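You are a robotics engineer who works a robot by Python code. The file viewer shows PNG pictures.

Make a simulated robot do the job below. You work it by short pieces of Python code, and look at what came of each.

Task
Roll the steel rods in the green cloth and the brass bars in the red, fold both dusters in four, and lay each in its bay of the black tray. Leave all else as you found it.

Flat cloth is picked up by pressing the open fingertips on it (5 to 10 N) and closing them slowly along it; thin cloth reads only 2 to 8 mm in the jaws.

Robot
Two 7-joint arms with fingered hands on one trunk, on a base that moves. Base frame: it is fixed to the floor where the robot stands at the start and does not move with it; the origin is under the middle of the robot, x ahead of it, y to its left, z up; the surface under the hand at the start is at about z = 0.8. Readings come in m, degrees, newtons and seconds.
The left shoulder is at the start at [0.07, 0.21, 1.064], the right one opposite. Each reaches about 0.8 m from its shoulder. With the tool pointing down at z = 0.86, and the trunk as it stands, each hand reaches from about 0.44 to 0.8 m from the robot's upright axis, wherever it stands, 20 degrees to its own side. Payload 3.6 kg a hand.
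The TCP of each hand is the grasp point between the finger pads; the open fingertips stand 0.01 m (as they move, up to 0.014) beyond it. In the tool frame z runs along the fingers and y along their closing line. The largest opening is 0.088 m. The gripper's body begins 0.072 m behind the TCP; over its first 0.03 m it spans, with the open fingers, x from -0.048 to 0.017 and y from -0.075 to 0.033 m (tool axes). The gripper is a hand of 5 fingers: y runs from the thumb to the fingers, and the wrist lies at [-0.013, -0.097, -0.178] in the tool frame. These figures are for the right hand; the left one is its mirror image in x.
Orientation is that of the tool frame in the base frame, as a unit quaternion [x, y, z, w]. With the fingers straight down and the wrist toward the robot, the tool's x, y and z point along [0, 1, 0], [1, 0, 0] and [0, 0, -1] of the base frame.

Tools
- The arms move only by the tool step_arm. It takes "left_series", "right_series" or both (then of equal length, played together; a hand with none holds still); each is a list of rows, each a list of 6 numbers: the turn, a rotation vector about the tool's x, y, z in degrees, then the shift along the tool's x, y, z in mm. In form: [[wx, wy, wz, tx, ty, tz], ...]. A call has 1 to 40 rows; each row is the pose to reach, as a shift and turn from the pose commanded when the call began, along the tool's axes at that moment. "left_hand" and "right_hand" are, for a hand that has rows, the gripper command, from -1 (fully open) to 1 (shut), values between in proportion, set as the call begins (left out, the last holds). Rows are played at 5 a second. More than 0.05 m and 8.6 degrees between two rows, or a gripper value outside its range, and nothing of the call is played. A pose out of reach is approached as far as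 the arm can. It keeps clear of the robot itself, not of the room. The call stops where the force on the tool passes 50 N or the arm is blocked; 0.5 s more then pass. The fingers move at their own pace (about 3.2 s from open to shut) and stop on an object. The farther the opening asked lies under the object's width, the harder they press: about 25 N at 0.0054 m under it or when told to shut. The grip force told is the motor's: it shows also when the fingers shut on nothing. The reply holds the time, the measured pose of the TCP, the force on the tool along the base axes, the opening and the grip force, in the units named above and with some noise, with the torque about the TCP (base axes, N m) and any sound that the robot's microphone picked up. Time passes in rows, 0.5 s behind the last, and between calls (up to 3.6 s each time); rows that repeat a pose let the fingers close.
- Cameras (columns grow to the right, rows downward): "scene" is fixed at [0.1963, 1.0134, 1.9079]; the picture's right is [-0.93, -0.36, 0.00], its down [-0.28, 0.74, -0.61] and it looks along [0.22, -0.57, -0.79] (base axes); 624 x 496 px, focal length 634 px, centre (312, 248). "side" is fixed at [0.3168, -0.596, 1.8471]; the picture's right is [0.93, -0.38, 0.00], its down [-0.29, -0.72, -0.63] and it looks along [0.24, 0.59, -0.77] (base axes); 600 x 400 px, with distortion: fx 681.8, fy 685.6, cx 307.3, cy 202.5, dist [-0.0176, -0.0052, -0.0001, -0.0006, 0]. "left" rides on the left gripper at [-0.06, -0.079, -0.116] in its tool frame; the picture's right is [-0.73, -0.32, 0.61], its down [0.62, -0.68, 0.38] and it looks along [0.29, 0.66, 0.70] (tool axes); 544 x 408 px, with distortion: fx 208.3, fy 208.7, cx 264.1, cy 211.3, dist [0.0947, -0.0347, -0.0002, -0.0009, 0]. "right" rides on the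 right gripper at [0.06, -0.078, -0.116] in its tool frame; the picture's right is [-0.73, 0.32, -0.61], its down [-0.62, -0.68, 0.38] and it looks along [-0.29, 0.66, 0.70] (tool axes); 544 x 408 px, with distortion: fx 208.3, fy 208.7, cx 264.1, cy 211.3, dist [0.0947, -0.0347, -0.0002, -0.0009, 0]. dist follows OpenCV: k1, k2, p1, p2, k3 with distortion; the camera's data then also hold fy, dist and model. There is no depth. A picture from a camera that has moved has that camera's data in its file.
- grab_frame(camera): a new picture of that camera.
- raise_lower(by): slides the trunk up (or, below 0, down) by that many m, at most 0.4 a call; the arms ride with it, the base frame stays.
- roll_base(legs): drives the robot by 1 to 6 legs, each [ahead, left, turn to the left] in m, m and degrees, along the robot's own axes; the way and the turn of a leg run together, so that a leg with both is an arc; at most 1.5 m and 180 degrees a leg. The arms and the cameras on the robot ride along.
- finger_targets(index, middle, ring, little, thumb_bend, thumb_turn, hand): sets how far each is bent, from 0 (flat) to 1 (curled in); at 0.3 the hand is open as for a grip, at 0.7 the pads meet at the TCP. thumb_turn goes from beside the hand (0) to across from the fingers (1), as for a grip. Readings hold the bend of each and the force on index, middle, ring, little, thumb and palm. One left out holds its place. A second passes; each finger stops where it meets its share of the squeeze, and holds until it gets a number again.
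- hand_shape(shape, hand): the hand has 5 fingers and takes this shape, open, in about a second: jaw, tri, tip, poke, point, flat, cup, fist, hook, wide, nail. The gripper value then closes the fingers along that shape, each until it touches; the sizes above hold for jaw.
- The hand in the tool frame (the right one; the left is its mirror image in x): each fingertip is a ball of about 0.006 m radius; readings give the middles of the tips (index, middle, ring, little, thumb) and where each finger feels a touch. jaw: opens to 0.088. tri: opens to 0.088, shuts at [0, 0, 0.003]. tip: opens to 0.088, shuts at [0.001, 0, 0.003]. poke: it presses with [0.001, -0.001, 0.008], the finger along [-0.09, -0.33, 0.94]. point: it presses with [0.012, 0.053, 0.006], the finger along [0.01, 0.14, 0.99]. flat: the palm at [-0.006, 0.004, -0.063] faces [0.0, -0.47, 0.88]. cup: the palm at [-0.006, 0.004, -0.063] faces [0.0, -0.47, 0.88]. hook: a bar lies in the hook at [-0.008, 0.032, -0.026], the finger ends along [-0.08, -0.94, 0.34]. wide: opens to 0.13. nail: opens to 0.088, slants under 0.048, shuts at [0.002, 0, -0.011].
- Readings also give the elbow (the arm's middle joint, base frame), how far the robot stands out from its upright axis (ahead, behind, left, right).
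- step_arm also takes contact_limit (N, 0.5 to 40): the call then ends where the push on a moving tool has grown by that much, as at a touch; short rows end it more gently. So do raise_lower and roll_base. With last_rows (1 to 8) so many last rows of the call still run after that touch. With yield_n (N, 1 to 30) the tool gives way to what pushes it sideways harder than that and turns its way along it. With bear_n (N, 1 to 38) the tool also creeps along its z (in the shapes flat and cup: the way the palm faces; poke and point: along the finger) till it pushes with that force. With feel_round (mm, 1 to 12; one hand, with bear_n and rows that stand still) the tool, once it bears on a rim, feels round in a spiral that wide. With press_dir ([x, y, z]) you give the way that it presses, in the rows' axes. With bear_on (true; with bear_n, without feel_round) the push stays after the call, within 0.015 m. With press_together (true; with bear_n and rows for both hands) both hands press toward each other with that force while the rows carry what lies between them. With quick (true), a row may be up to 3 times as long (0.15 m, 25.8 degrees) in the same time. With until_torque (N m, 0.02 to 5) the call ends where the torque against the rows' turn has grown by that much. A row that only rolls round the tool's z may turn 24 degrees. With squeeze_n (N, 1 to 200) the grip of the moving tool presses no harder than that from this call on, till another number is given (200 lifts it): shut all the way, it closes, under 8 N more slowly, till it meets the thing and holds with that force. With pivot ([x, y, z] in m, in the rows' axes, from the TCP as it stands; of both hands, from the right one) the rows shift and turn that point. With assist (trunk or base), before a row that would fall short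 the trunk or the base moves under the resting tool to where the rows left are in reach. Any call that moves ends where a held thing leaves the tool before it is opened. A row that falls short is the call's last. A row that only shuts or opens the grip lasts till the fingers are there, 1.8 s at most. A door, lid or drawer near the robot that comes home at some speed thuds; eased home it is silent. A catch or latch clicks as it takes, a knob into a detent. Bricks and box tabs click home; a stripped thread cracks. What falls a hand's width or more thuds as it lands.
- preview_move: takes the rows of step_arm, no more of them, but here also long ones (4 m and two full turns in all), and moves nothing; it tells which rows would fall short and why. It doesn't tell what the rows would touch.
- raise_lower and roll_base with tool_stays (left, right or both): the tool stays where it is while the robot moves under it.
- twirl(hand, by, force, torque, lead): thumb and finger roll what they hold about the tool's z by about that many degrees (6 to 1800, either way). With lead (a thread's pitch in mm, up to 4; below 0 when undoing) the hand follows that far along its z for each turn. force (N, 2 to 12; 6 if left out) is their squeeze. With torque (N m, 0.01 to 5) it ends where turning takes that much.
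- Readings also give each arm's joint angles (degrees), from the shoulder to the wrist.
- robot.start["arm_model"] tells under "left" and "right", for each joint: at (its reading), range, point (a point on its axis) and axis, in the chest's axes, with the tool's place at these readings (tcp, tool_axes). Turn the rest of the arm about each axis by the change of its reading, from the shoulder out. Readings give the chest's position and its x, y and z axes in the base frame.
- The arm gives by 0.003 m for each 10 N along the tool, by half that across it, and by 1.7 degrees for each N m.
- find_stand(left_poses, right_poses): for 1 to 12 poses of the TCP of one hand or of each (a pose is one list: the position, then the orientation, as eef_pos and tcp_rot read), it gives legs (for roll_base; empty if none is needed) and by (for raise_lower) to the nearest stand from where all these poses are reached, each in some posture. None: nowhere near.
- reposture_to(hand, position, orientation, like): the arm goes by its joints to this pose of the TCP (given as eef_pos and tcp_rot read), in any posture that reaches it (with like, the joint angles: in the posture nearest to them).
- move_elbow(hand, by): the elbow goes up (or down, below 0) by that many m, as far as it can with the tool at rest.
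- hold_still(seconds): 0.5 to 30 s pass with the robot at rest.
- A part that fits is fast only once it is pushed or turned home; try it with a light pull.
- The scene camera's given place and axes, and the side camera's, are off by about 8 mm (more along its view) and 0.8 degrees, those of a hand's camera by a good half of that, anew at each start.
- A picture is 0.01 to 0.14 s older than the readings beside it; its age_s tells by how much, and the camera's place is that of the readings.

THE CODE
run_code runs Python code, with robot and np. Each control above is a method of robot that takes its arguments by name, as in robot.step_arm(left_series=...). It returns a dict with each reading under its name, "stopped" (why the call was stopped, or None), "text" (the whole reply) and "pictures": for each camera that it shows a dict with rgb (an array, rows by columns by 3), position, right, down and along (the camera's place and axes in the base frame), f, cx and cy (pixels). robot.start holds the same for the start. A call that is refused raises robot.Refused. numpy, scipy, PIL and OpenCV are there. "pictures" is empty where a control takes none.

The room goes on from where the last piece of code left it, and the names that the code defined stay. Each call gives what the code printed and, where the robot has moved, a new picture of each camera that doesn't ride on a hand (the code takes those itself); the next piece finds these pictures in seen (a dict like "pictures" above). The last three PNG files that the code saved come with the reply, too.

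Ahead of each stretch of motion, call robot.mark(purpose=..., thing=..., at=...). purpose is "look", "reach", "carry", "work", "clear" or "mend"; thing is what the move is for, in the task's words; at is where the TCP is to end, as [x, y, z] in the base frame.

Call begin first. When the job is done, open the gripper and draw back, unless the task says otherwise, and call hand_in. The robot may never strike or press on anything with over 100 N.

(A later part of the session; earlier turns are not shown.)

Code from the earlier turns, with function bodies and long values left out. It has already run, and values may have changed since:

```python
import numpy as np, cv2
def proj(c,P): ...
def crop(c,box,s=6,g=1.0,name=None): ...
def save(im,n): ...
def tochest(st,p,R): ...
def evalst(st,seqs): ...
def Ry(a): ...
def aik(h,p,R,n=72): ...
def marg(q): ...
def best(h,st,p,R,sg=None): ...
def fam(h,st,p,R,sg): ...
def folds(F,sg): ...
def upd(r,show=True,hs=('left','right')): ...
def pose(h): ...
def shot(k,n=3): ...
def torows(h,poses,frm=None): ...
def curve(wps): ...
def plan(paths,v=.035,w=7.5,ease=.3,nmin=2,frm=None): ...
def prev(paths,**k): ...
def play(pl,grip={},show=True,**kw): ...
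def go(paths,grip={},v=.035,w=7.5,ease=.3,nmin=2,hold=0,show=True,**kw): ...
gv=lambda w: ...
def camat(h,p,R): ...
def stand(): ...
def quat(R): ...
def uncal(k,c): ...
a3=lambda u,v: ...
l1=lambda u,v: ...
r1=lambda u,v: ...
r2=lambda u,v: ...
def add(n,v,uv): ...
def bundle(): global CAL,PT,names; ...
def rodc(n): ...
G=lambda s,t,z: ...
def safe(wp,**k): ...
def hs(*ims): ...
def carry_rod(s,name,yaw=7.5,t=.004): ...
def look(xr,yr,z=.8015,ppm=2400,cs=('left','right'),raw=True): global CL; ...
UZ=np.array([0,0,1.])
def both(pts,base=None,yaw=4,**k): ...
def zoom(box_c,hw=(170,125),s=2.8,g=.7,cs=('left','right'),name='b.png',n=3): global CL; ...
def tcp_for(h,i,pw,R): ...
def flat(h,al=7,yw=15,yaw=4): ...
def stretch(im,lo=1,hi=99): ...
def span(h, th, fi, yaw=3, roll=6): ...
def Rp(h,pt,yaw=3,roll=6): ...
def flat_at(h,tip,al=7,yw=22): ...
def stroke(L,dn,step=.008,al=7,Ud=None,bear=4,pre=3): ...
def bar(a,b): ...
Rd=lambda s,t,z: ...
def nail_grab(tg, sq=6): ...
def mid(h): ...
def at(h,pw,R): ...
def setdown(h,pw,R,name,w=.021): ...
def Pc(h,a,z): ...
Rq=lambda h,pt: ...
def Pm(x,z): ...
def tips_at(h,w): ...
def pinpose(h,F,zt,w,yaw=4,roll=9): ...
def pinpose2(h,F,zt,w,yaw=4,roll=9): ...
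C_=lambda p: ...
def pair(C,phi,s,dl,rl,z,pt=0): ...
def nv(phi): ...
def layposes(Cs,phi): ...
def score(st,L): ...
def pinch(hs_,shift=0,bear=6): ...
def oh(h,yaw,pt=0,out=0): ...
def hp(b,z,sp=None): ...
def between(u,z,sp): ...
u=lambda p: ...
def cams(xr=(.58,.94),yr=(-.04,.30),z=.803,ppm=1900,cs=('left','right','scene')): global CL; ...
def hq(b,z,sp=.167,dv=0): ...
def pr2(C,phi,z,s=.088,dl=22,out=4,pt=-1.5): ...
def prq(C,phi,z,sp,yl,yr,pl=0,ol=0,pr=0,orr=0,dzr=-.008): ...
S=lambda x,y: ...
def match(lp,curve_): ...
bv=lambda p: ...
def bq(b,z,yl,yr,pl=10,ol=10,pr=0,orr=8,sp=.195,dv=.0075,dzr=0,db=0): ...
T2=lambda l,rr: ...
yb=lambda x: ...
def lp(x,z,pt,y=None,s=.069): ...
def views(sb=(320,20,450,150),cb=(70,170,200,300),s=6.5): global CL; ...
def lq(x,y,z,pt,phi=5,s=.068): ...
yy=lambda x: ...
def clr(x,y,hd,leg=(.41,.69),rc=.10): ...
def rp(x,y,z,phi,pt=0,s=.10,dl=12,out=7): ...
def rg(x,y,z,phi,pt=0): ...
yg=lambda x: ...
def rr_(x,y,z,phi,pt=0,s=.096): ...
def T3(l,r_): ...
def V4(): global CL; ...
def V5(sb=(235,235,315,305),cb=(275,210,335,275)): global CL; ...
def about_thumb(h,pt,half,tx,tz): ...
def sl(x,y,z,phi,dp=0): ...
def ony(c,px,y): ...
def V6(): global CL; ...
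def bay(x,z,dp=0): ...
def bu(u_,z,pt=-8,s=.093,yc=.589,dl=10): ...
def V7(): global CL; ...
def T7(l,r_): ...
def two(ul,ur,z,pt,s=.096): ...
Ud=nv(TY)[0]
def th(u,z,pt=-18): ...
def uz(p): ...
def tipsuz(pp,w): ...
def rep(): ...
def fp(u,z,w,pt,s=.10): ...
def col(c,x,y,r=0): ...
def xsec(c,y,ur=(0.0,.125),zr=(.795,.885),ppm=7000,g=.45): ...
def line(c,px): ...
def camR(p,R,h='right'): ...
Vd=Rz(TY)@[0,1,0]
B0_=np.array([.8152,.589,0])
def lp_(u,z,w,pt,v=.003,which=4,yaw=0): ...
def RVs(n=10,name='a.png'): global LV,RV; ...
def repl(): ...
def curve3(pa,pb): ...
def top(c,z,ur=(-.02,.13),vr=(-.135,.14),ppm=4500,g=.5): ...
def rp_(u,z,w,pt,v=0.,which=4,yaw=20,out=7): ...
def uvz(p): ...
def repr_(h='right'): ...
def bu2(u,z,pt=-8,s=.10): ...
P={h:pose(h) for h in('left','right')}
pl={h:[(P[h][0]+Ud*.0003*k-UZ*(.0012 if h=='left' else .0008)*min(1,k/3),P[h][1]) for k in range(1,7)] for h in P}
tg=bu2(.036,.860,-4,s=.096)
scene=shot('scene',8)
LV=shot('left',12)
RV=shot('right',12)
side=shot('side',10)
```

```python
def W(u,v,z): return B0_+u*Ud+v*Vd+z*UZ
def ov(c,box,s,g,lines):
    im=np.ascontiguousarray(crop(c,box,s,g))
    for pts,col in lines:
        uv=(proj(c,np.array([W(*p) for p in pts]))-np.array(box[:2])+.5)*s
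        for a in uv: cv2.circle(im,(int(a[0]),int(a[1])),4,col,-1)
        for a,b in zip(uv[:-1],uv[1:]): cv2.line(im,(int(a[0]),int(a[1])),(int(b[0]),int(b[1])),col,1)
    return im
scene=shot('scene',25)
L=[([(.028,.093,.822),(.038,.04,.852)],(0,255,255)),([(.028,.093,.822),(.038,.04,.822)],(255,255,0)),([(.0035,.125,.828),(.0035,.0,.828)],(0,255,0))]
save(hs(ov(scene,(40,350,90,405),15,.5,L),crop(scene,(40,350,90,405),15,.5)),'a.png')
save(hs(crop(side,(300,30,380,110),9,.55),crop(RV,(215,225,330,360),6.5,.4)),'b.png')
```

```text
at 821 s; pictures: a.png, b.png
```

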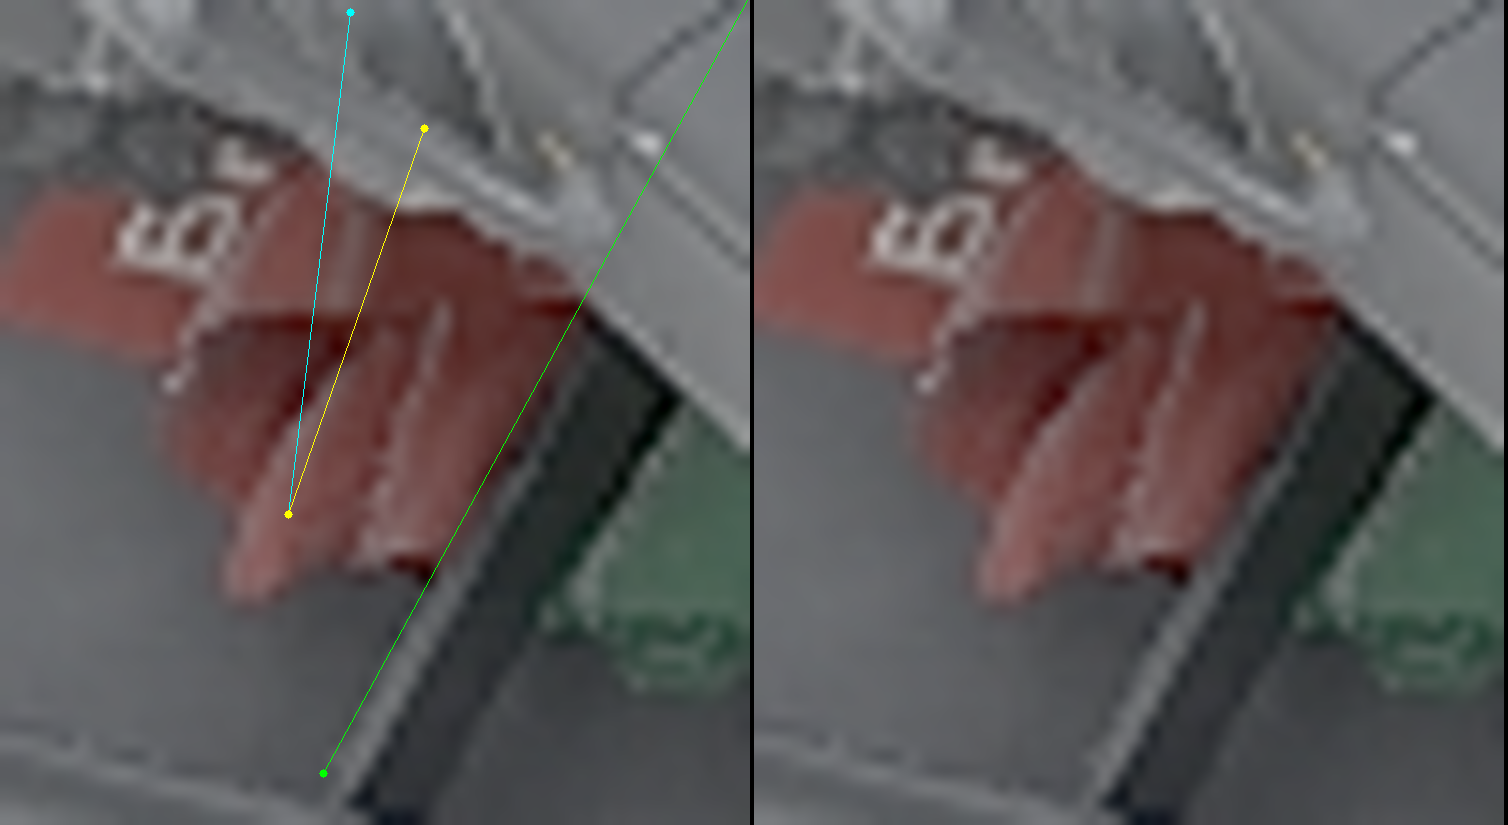

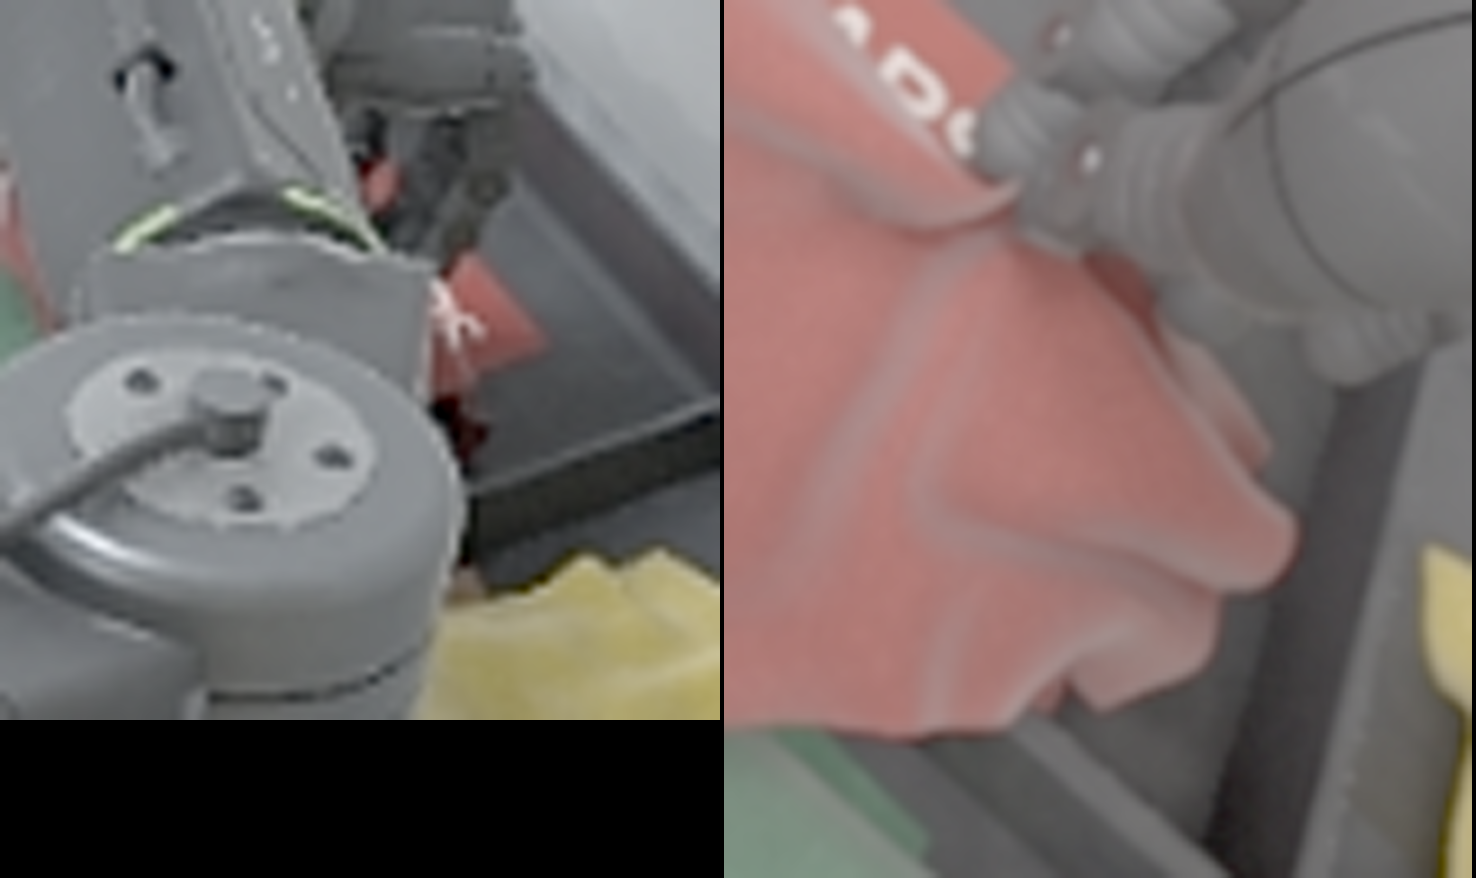

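```python
mid=bu2(.031,.842,-4,s=.096);tg=bu2(.029,.824,-4,s=.096)
robot.mark(purpose='mend',thing='red cloth with the brass bars',at=[float(x) for x in tg['right'][0]])
go({h:[mid[h],tg[h]] for h in tg},v=.0035,ease=0,contact_limit=5)
repr_('left');repr_('right')
RV=shot('right',6);LV=shot('left',6)
save(hs(crop(LV,(170,150,470,408),3.2,.45),crop(RV,(74,150,374,408),3.2,.45)),'a.png')
```

```text
t 824.0 stopped: stopped in row 12 (left hand): the force on the tool changed by as much as was asked; the commanded pose now lies on the row's line, as far along as the tool got
  left [0.8402 0.6298 0.8314] ypr [-4.  -4.  -7.2] F [0.5, -0.3, 2.5] w 0.0 g 19.4 [0.1, 0.0, 0.1, 0.0, 0.0, 0.0] q [76.9, 30.6, -89.4, 69.1, 72.2, -39.4, 24.4]
  right [0.8481 0.5344 0.8298] ypr [15. -4.  7.] F [0.2, -0.4, 1.5] w 0.0 g 19.9 [0.0, 0.0, 0.0, 0.0, 0.0, 0.1] q [76.2, 11.9, -90.6, 70.6, 40.1, -60.8, 77.3]
left None None [(0.0247, 0.0341, 0.8293), (0.0335, 0.049, 0.825), (0.0307, 0.0618, 0.8289), (0.0355, 0.0755, 0.8364), (0.0324, 0.0399, 0.8315)]
right None None [(0.0299, -0.0514, 0.8273), (0.0356, -0.0663, 0.8242), (0.0311, -0.08, 0.8264), (0.0338, -0.0943, 0.8353), (0.029, -0.0594, 0.8279)]
at 824 s; pictures: scene, side, a.png
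```

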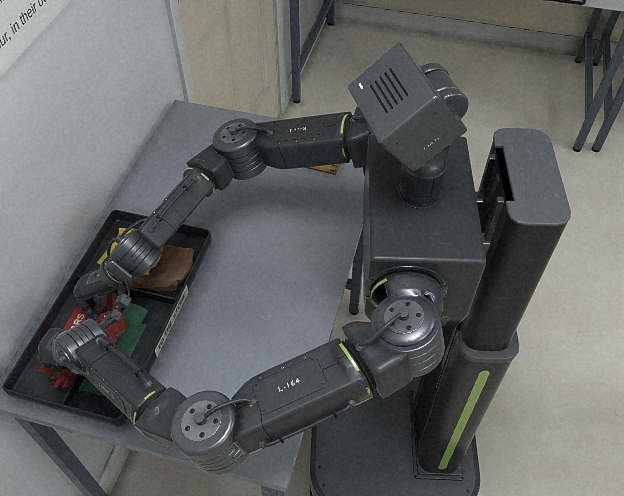

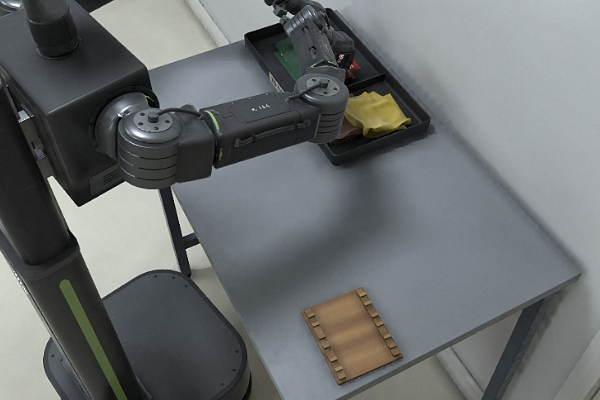

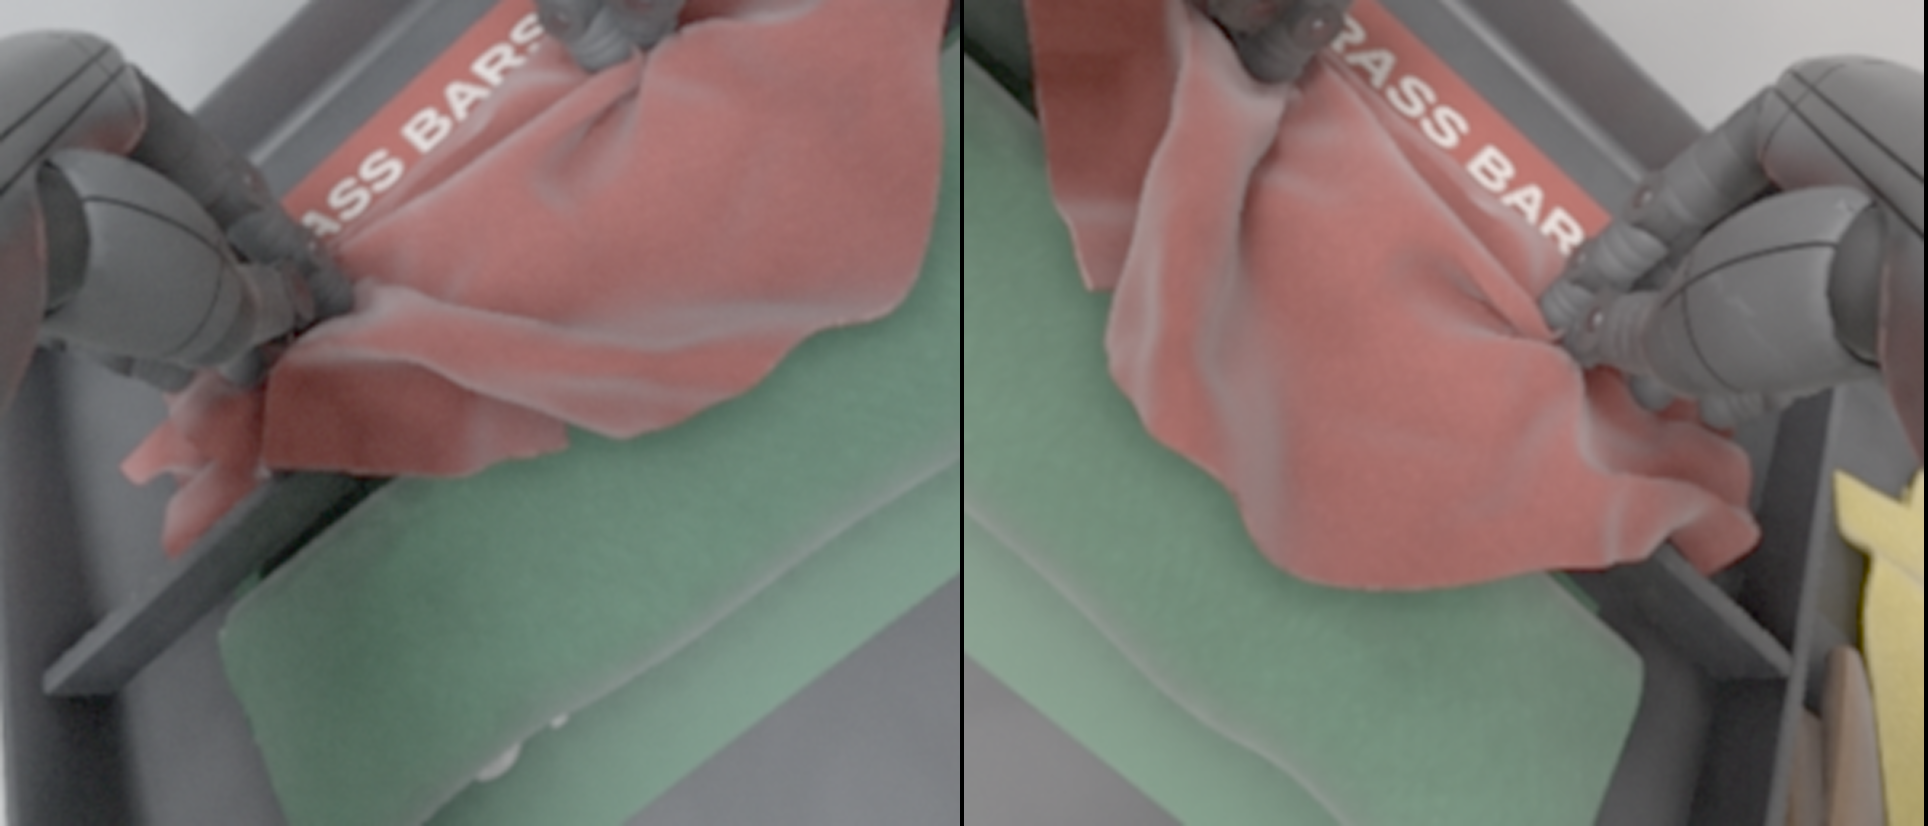

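```python
P={h:pose(h) for h in('left','right')}
pl={h:[(P[h][0]+Ud*d,P[h][1]) for d in [0,0]+list(np.linspace(.002,.028,11))] for h in P}
robot.mark(purpose='work',thing='red cloth with the brass bars',at=[float(x) for x in pl['right'][-1][0]])
play(pl,bear_n=5)
repr_('left');repr_('right')
RV=shot('right',8);LV=shot('left',8)
save(hs(crop(LV,(170,150,470,408),3.2,.45),crop(RV,(74,150,374,408),3.2,.45)),'a.png')
save(np.vstack([top(LV,.82,ur=(-.03,.11)),top(RV,.82,ur=(-.03,.11))]),'b.png')
```

```text
t 827.2 stopped: None
  left [0.867  0.6309 0.8296] ypr [-4.  -4.1 -7. ] F [-1.6, -0.2, 3.6] w 0.0 g 19.8 [0.0, 0.1, 0.0, 0.1, 0.0, 0.1] q [76.3, 24.2, -87.2, 57.1, 77.7, -39.3, 15.3]
  right [0.8752 0.5366 0.8285] ypr [15.  -4.3  6.9] F [-3.0, -0.8, 4.5] w 0.0 g 19.8 [0.0, 0.0, 0.0, 0.1, 0.0, 0.0] q [76.1, 8.9, -89.4, 60.9, 42.7, -56.5, 71.2]
left None None [(0.0515, 0.0328, 0.8275), (0.0594, 0.0481, 0.8235), (0.0575, 0.0604, 0.8272), (0.0623, 0.0741, 0.8347), (0.0592, 0.0386, 0.8297)]
right None None [(0.0571, -0.0517, 0.826), (0.0629, -0.0667, 0.8229), (0.0583, -0.0803, 0.8252), (0.061, -0.0947, 0.8341), (0.0562, -0.0597, 0.8266)]
at 828 s; pictures: scene, side, a.png, b.png
```

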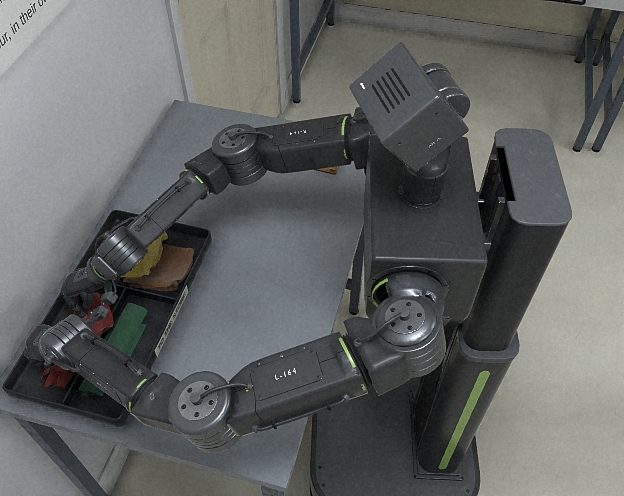

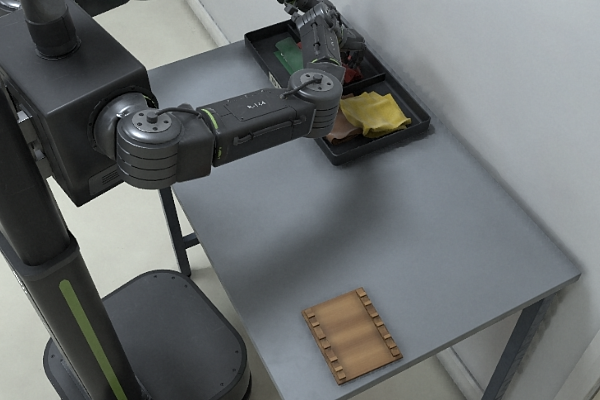

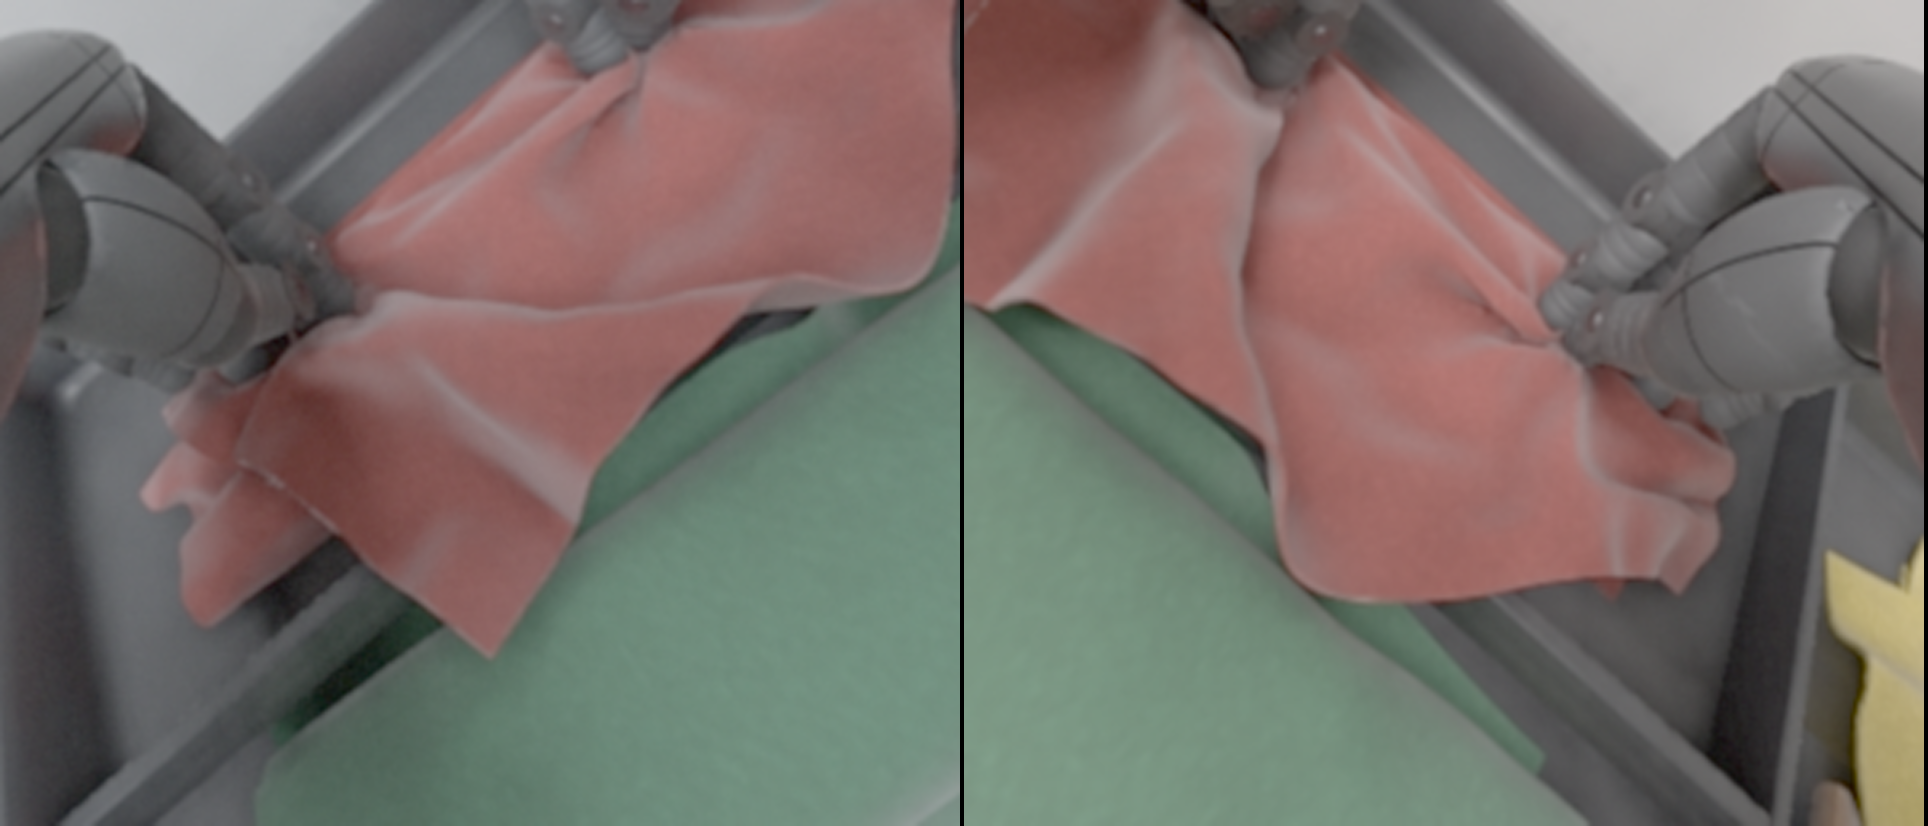

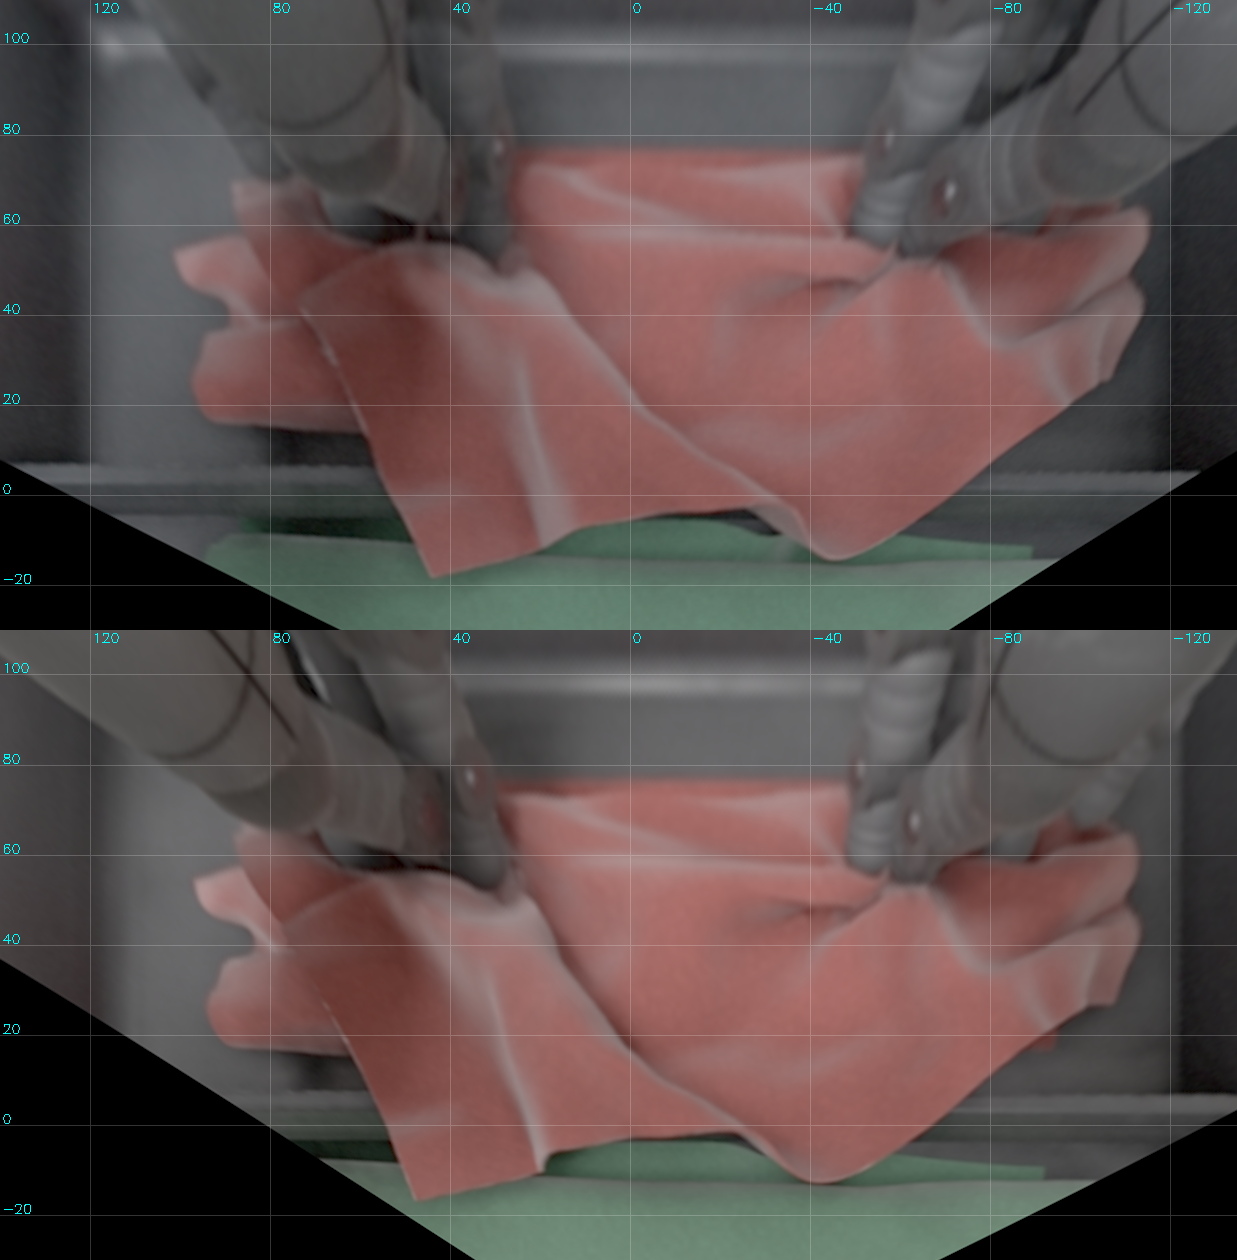

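```python
a=bu2(.051,.8305,-5,s=.096);b=bu2(.043,.8315,-6.5,s=.096);c=bu2(.037,.832,-7,s=.096)
robot.mark(purpose='mend',thing='red cloth with the brass bars',at=[float(x) for x in c['right'][0]])
pl=plan({h:[a[h],b[h],c[h]] for h in a},v=.0035,ease=0)
print(len(pl['left']))
play(pl,{'left':gv(.024),'right':gv(.024)})
repr_('left');repr_('right')
RV=shot('right',8);LV=shot('left',8)
save(hs(crop(LV,(170,150,470,408),3.2,.45),crop(RV,(74,150,374,408),3.2,.45)),'a.png')
save(np.vstack([top(LV,.82,ur=(-.04,.10)),top(RV,.82,ur=(-.04,.10))]),'b.png')
```

```text
7
t 829.5 stopped: None
  left [0.8481 0.631  0.831 ] ypr [-4.3 -6.7 -7.1] F [1.3, -0.5, 2.3] w 0.0252 g 0.1 [0.0, 0.1, 0.0, 0.0, 0.1, 0.0] q [75.5, 30.3, -87.8, 67.9, 71.2, -36.7, 23.0]
  right [0.8569 0.535  0.8315] ypr [14.4 -6.5  6.9] F [-0.4, -0.9, 2.7] w 0.0244 g 0.0 [0.0, 0.0, 0.1, 0.0, 0.0, 0.0] q [75.5, 11.6, -90.0, 69.7, 36.9, -60.1, 78.3]
left None None [(0.0537, 0.0305, 0.8309), (0.0567, 0.0439, 0.8294), (0.0592, 0.0576, 0.8302), (0.062, 0.0722, 0.8392), (0.0181, 0.0414, 0.8257)]
right None None [(0.0533, -0.0498, 0.8307), (0.0557, -0.0632, 0.8298), (0.0577, -0.0768, 0.8305), (0.0616, -0.0915, 0.8395), (0.0179, -0.0603, 0.827)]
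at 830 s; pictures: scene, side, a.png, b.png
```

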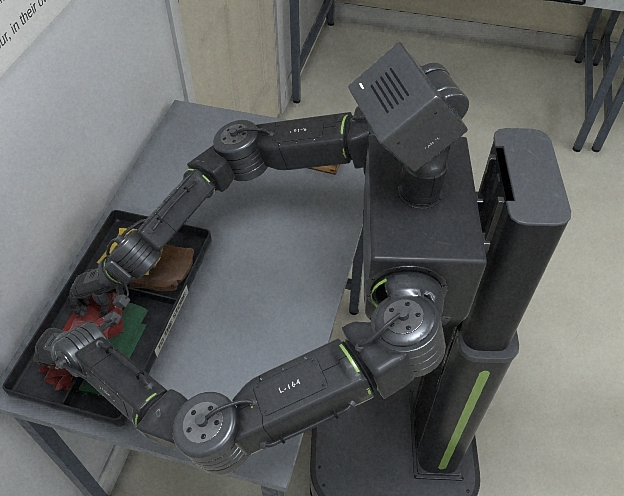

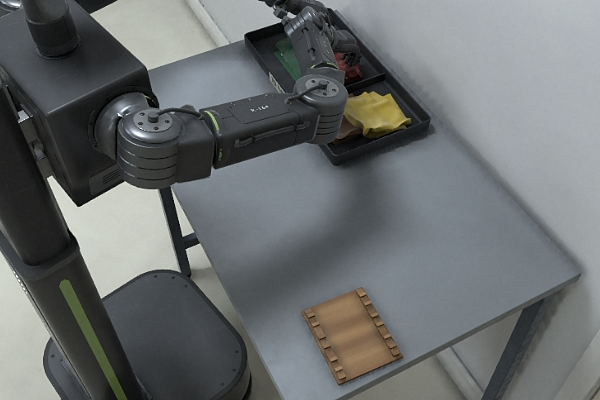

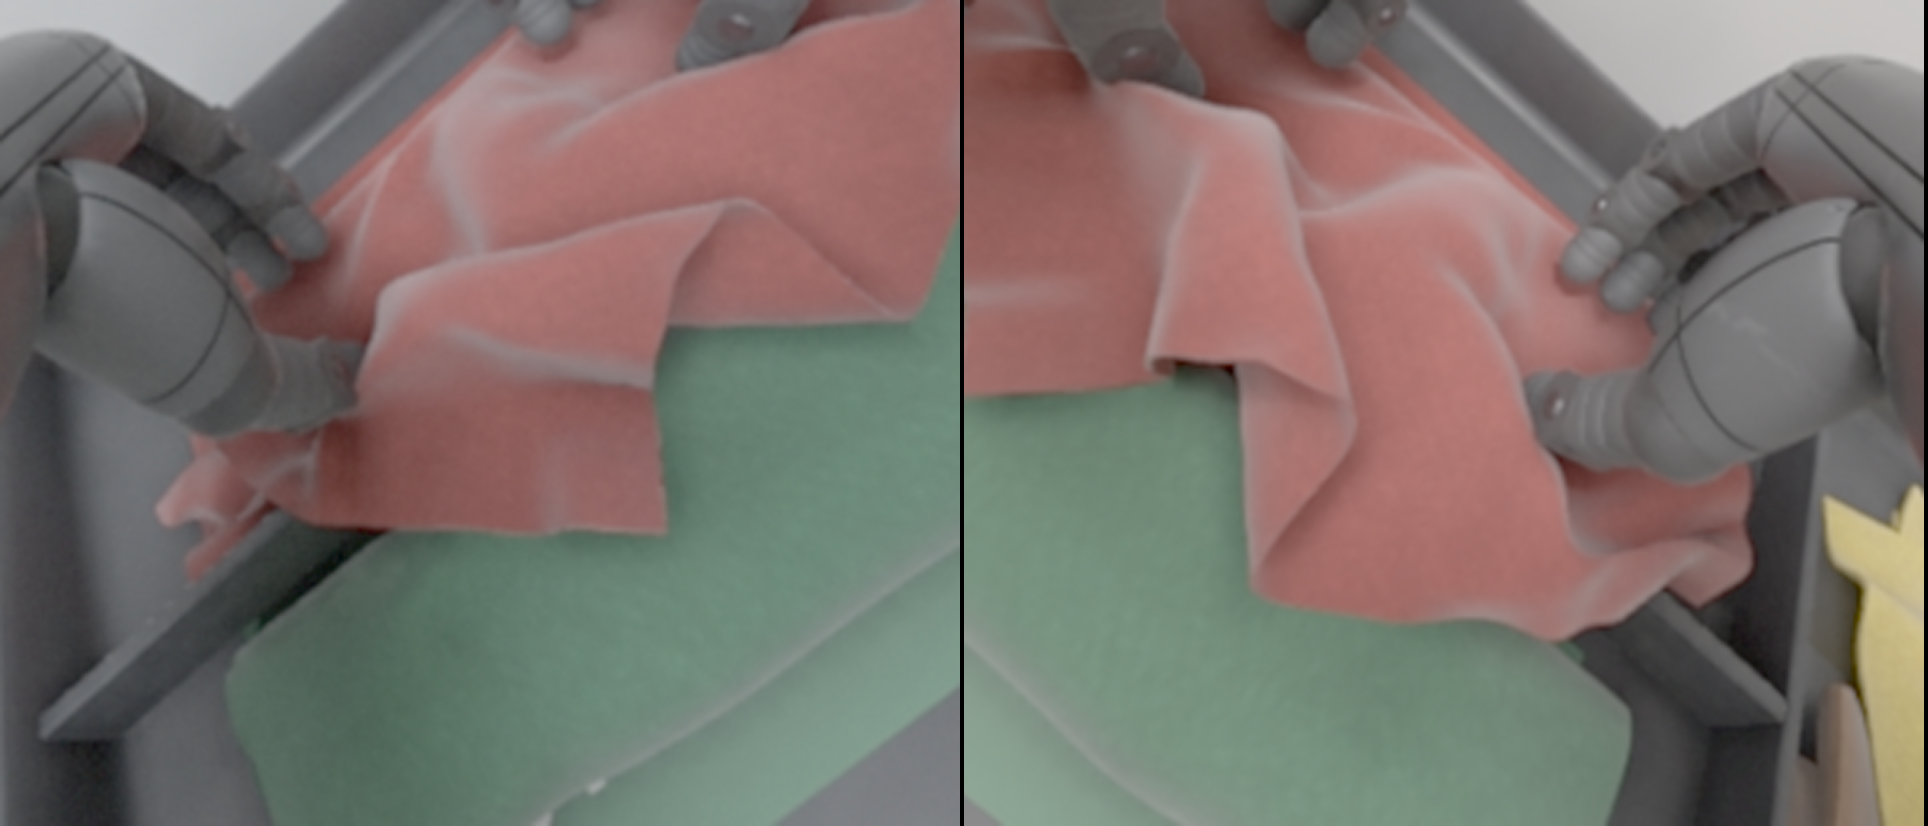

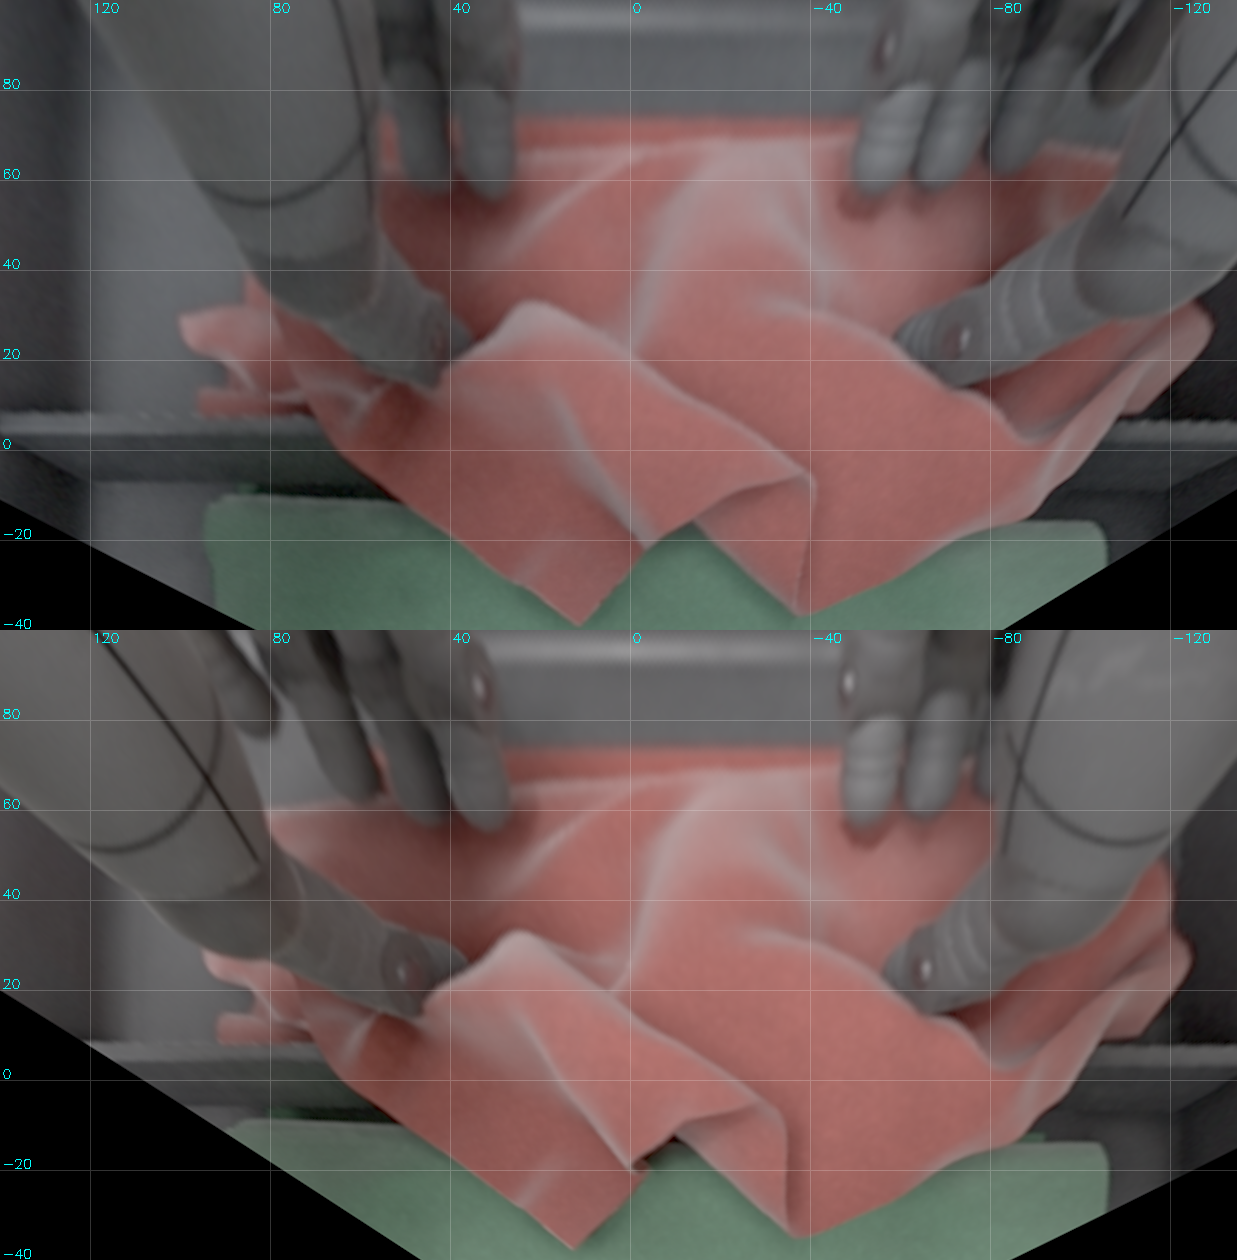

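```python
c=bu2(.036,.8265,-2.5,s=.096)
robot.mark(purpose='mend',thing='red cloth with the brass bars',at=[float(x) for x in c['right'][0]])
go({h:[c[h]] for h in c},v=.0015,w=1.5,ease=0,contact_limit=9)
repr_('left');repr_('right')
RV=shot('right',4);LV=shot('left',4)
save(hs(crop(LV,(170,150,470,408),3.2,.45),crop(RV,(74,150,374,408),3.2,.45)),'a.png')
```

```text
t 831.0 stopped: None
  left [0.8471 0.6297 0.8286] ypr [-4.  -2.9 -7.4] F [1.0, 0.8, 6.7] w 0.0258 g 0.0 [0.0, 0.0, 0.0, 0.0, 0.0, 0.0] q [76.1, 28.2, -87.7, 64.5, 74.8, -40.6, 20.1]
  right [0.8567 0.534  0.828 ] ypr [14.8 -2.8  6.9] F [2.2, -0.5, 5.0] w 0.0252 g 0.1 [0.0, 0.0, 0.1, 0.0, 0.0, 0.1] q [75.6, 10.6, -89.0, 66.3, 42.1, -60.0, 73.5]
left None None [(0.0526, 0.0294, 0.8273), (0.0554, 0.0428, 0.8257), (0.0575, 0.0574, 0.8266), (0.0613, 0.0711, 0.8354), (0.0184, 0.0417, 0.8259)]
right None None [(0.0529, -0.0507, 0.826), (0.0553, -0.064, 0.8251), (0.0574, -0.0777, 0.8259), (0.062, -0.0923, 0.8347), (0.0198, -0.0605, 0.8244)]
at 831 s; pictures: scene, side, a.png
```

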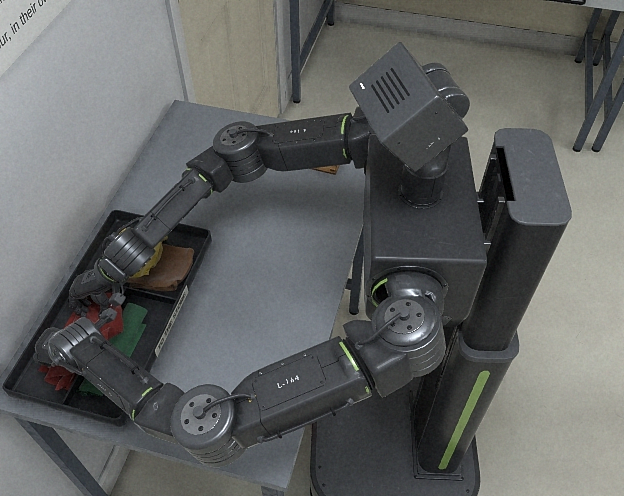

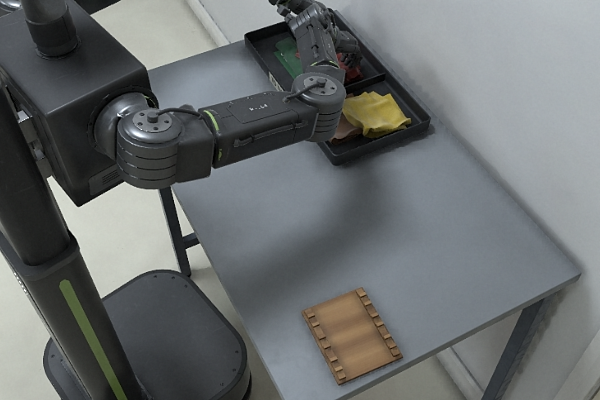

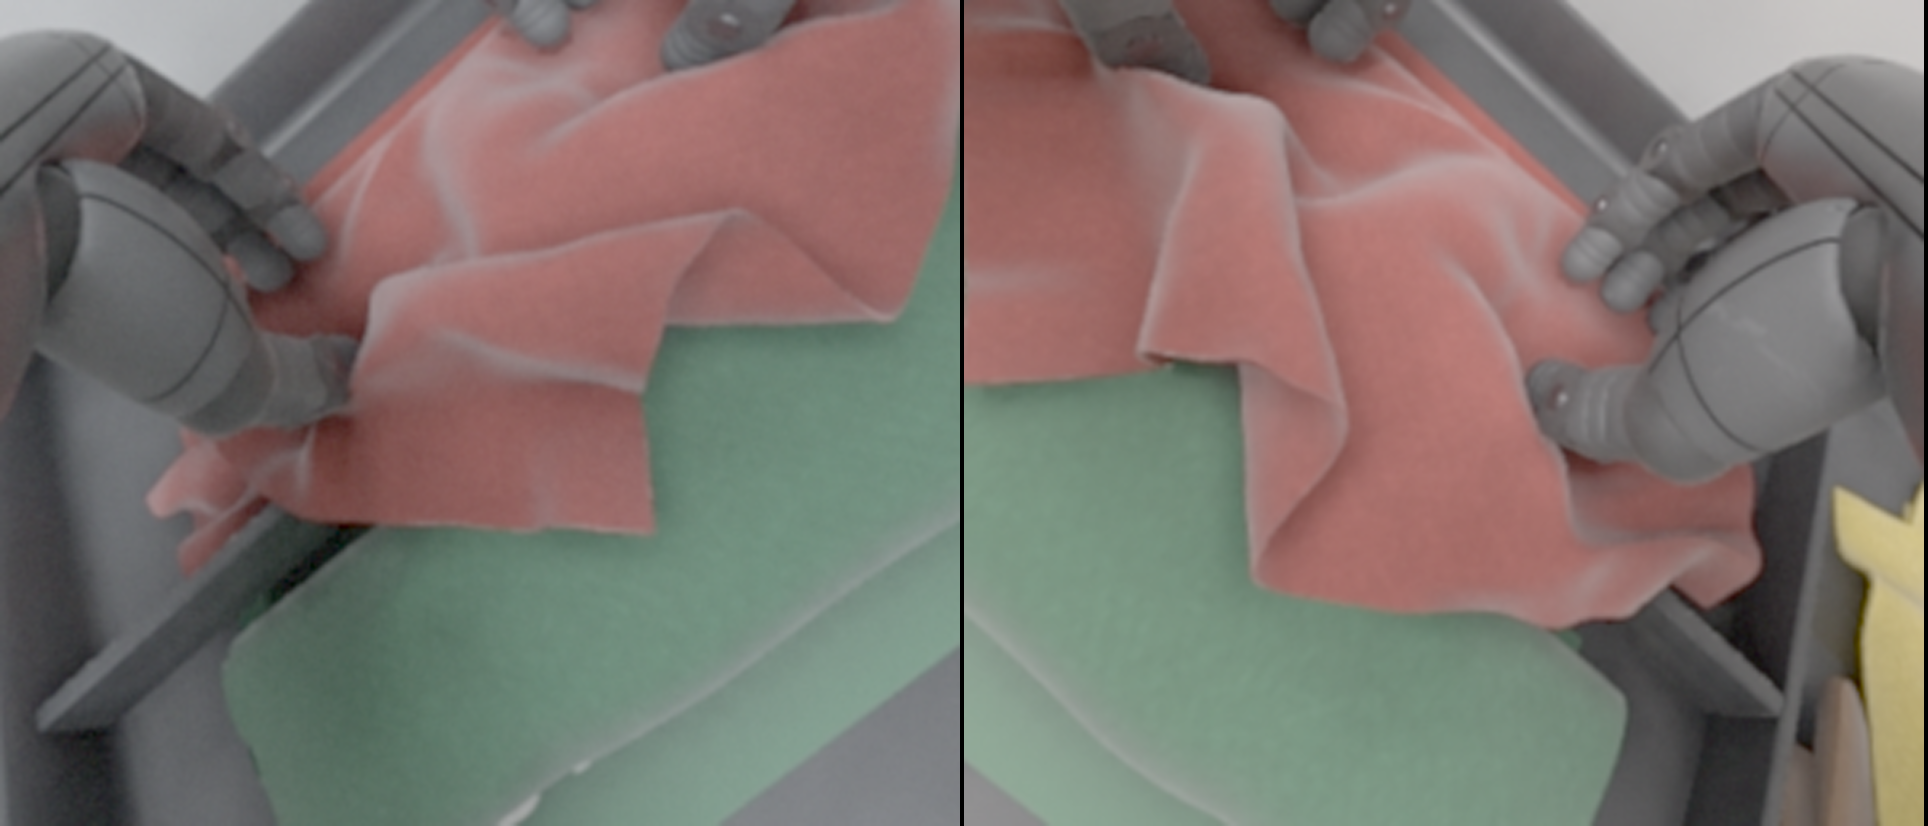

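```python
P={h:pose(h) for h in('left','right')}
pl={h:[(P[h][0]+Ud*.0006*k-UZ*(.0010 if h=='left' else .0012)*min(1,k/3),P[h][1]) for k in range(1,7)] for h in P}
for h in pl: pl[h]+=[pl[h][-1]]*3
robot.mark(purpose='mend',thing='red cloth with the brass bars',at=[float(x) for x in pl['right'][-1][0]])
play(pl,{'left':1,'right':1},squeeze_n=20)
repr_('left');repr_('right')
RV=shot('right',6);LV=shot('left',6)
save(hs(crop(LV,(170,150,470,408),3.2,.45),crop(RV,(74,150,374,408),3.2,.45)),'a.png')
save(np.vstack([top(LV,.82,ur=(-.04,.10)),top(RV,.82,ur=(-.04,.10))]),'b.png')
```

```text
t 834.6 stopped: None
  left [0.8492 0.6297 0.828 ] ypr [-4.2 -3.1 -7.3] F [-2.1, 0.0, 8.0] w 0.0 g 5.0 [0.0, 0.5, 0.0, 0.0, 0.3, 0.0] q [75.9, 27.4, -87.4, 63.0, 75.4, -40.4, 19.0]
  right [0.8583 0.5346 0.8282] ypr [14.9 -2.9  7. ] F [-2.1, -0.5, 6.6] w 0.0 g 19.4 [0.0, 0.1, 0.1, 0.1, 0.1, 0.0] q [75.6, 10.2, -88.9, 65.2, 42.3, -59.4, 72.9]
left [-2.07, -0.27, 8.19] [None, [0.0099, -0.0003, 0.0091], None, None, [0.0011, -0.0066, 0.008]] [(0.0379, 0.0303, 0.826), (0.0433, 0.0457, 0.8224), (0.0406, 0.0611, 0.8239), (0.043, 0.074, 0.8326), (0.0297, 0.0379, 0.8236)]
right [-2.15, -0.44, 6.7] None [(0.0365, -0.0519, 0.8265), (0.0414, -0.0676, 0.8224), (0.0406, -0.0808, 0.8249), (0.0437, -0.0951, 0.833), (0.0361, -0.0605, 0.8251)]
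at 835 s; pictures: scene, side, a.png, b.png
```

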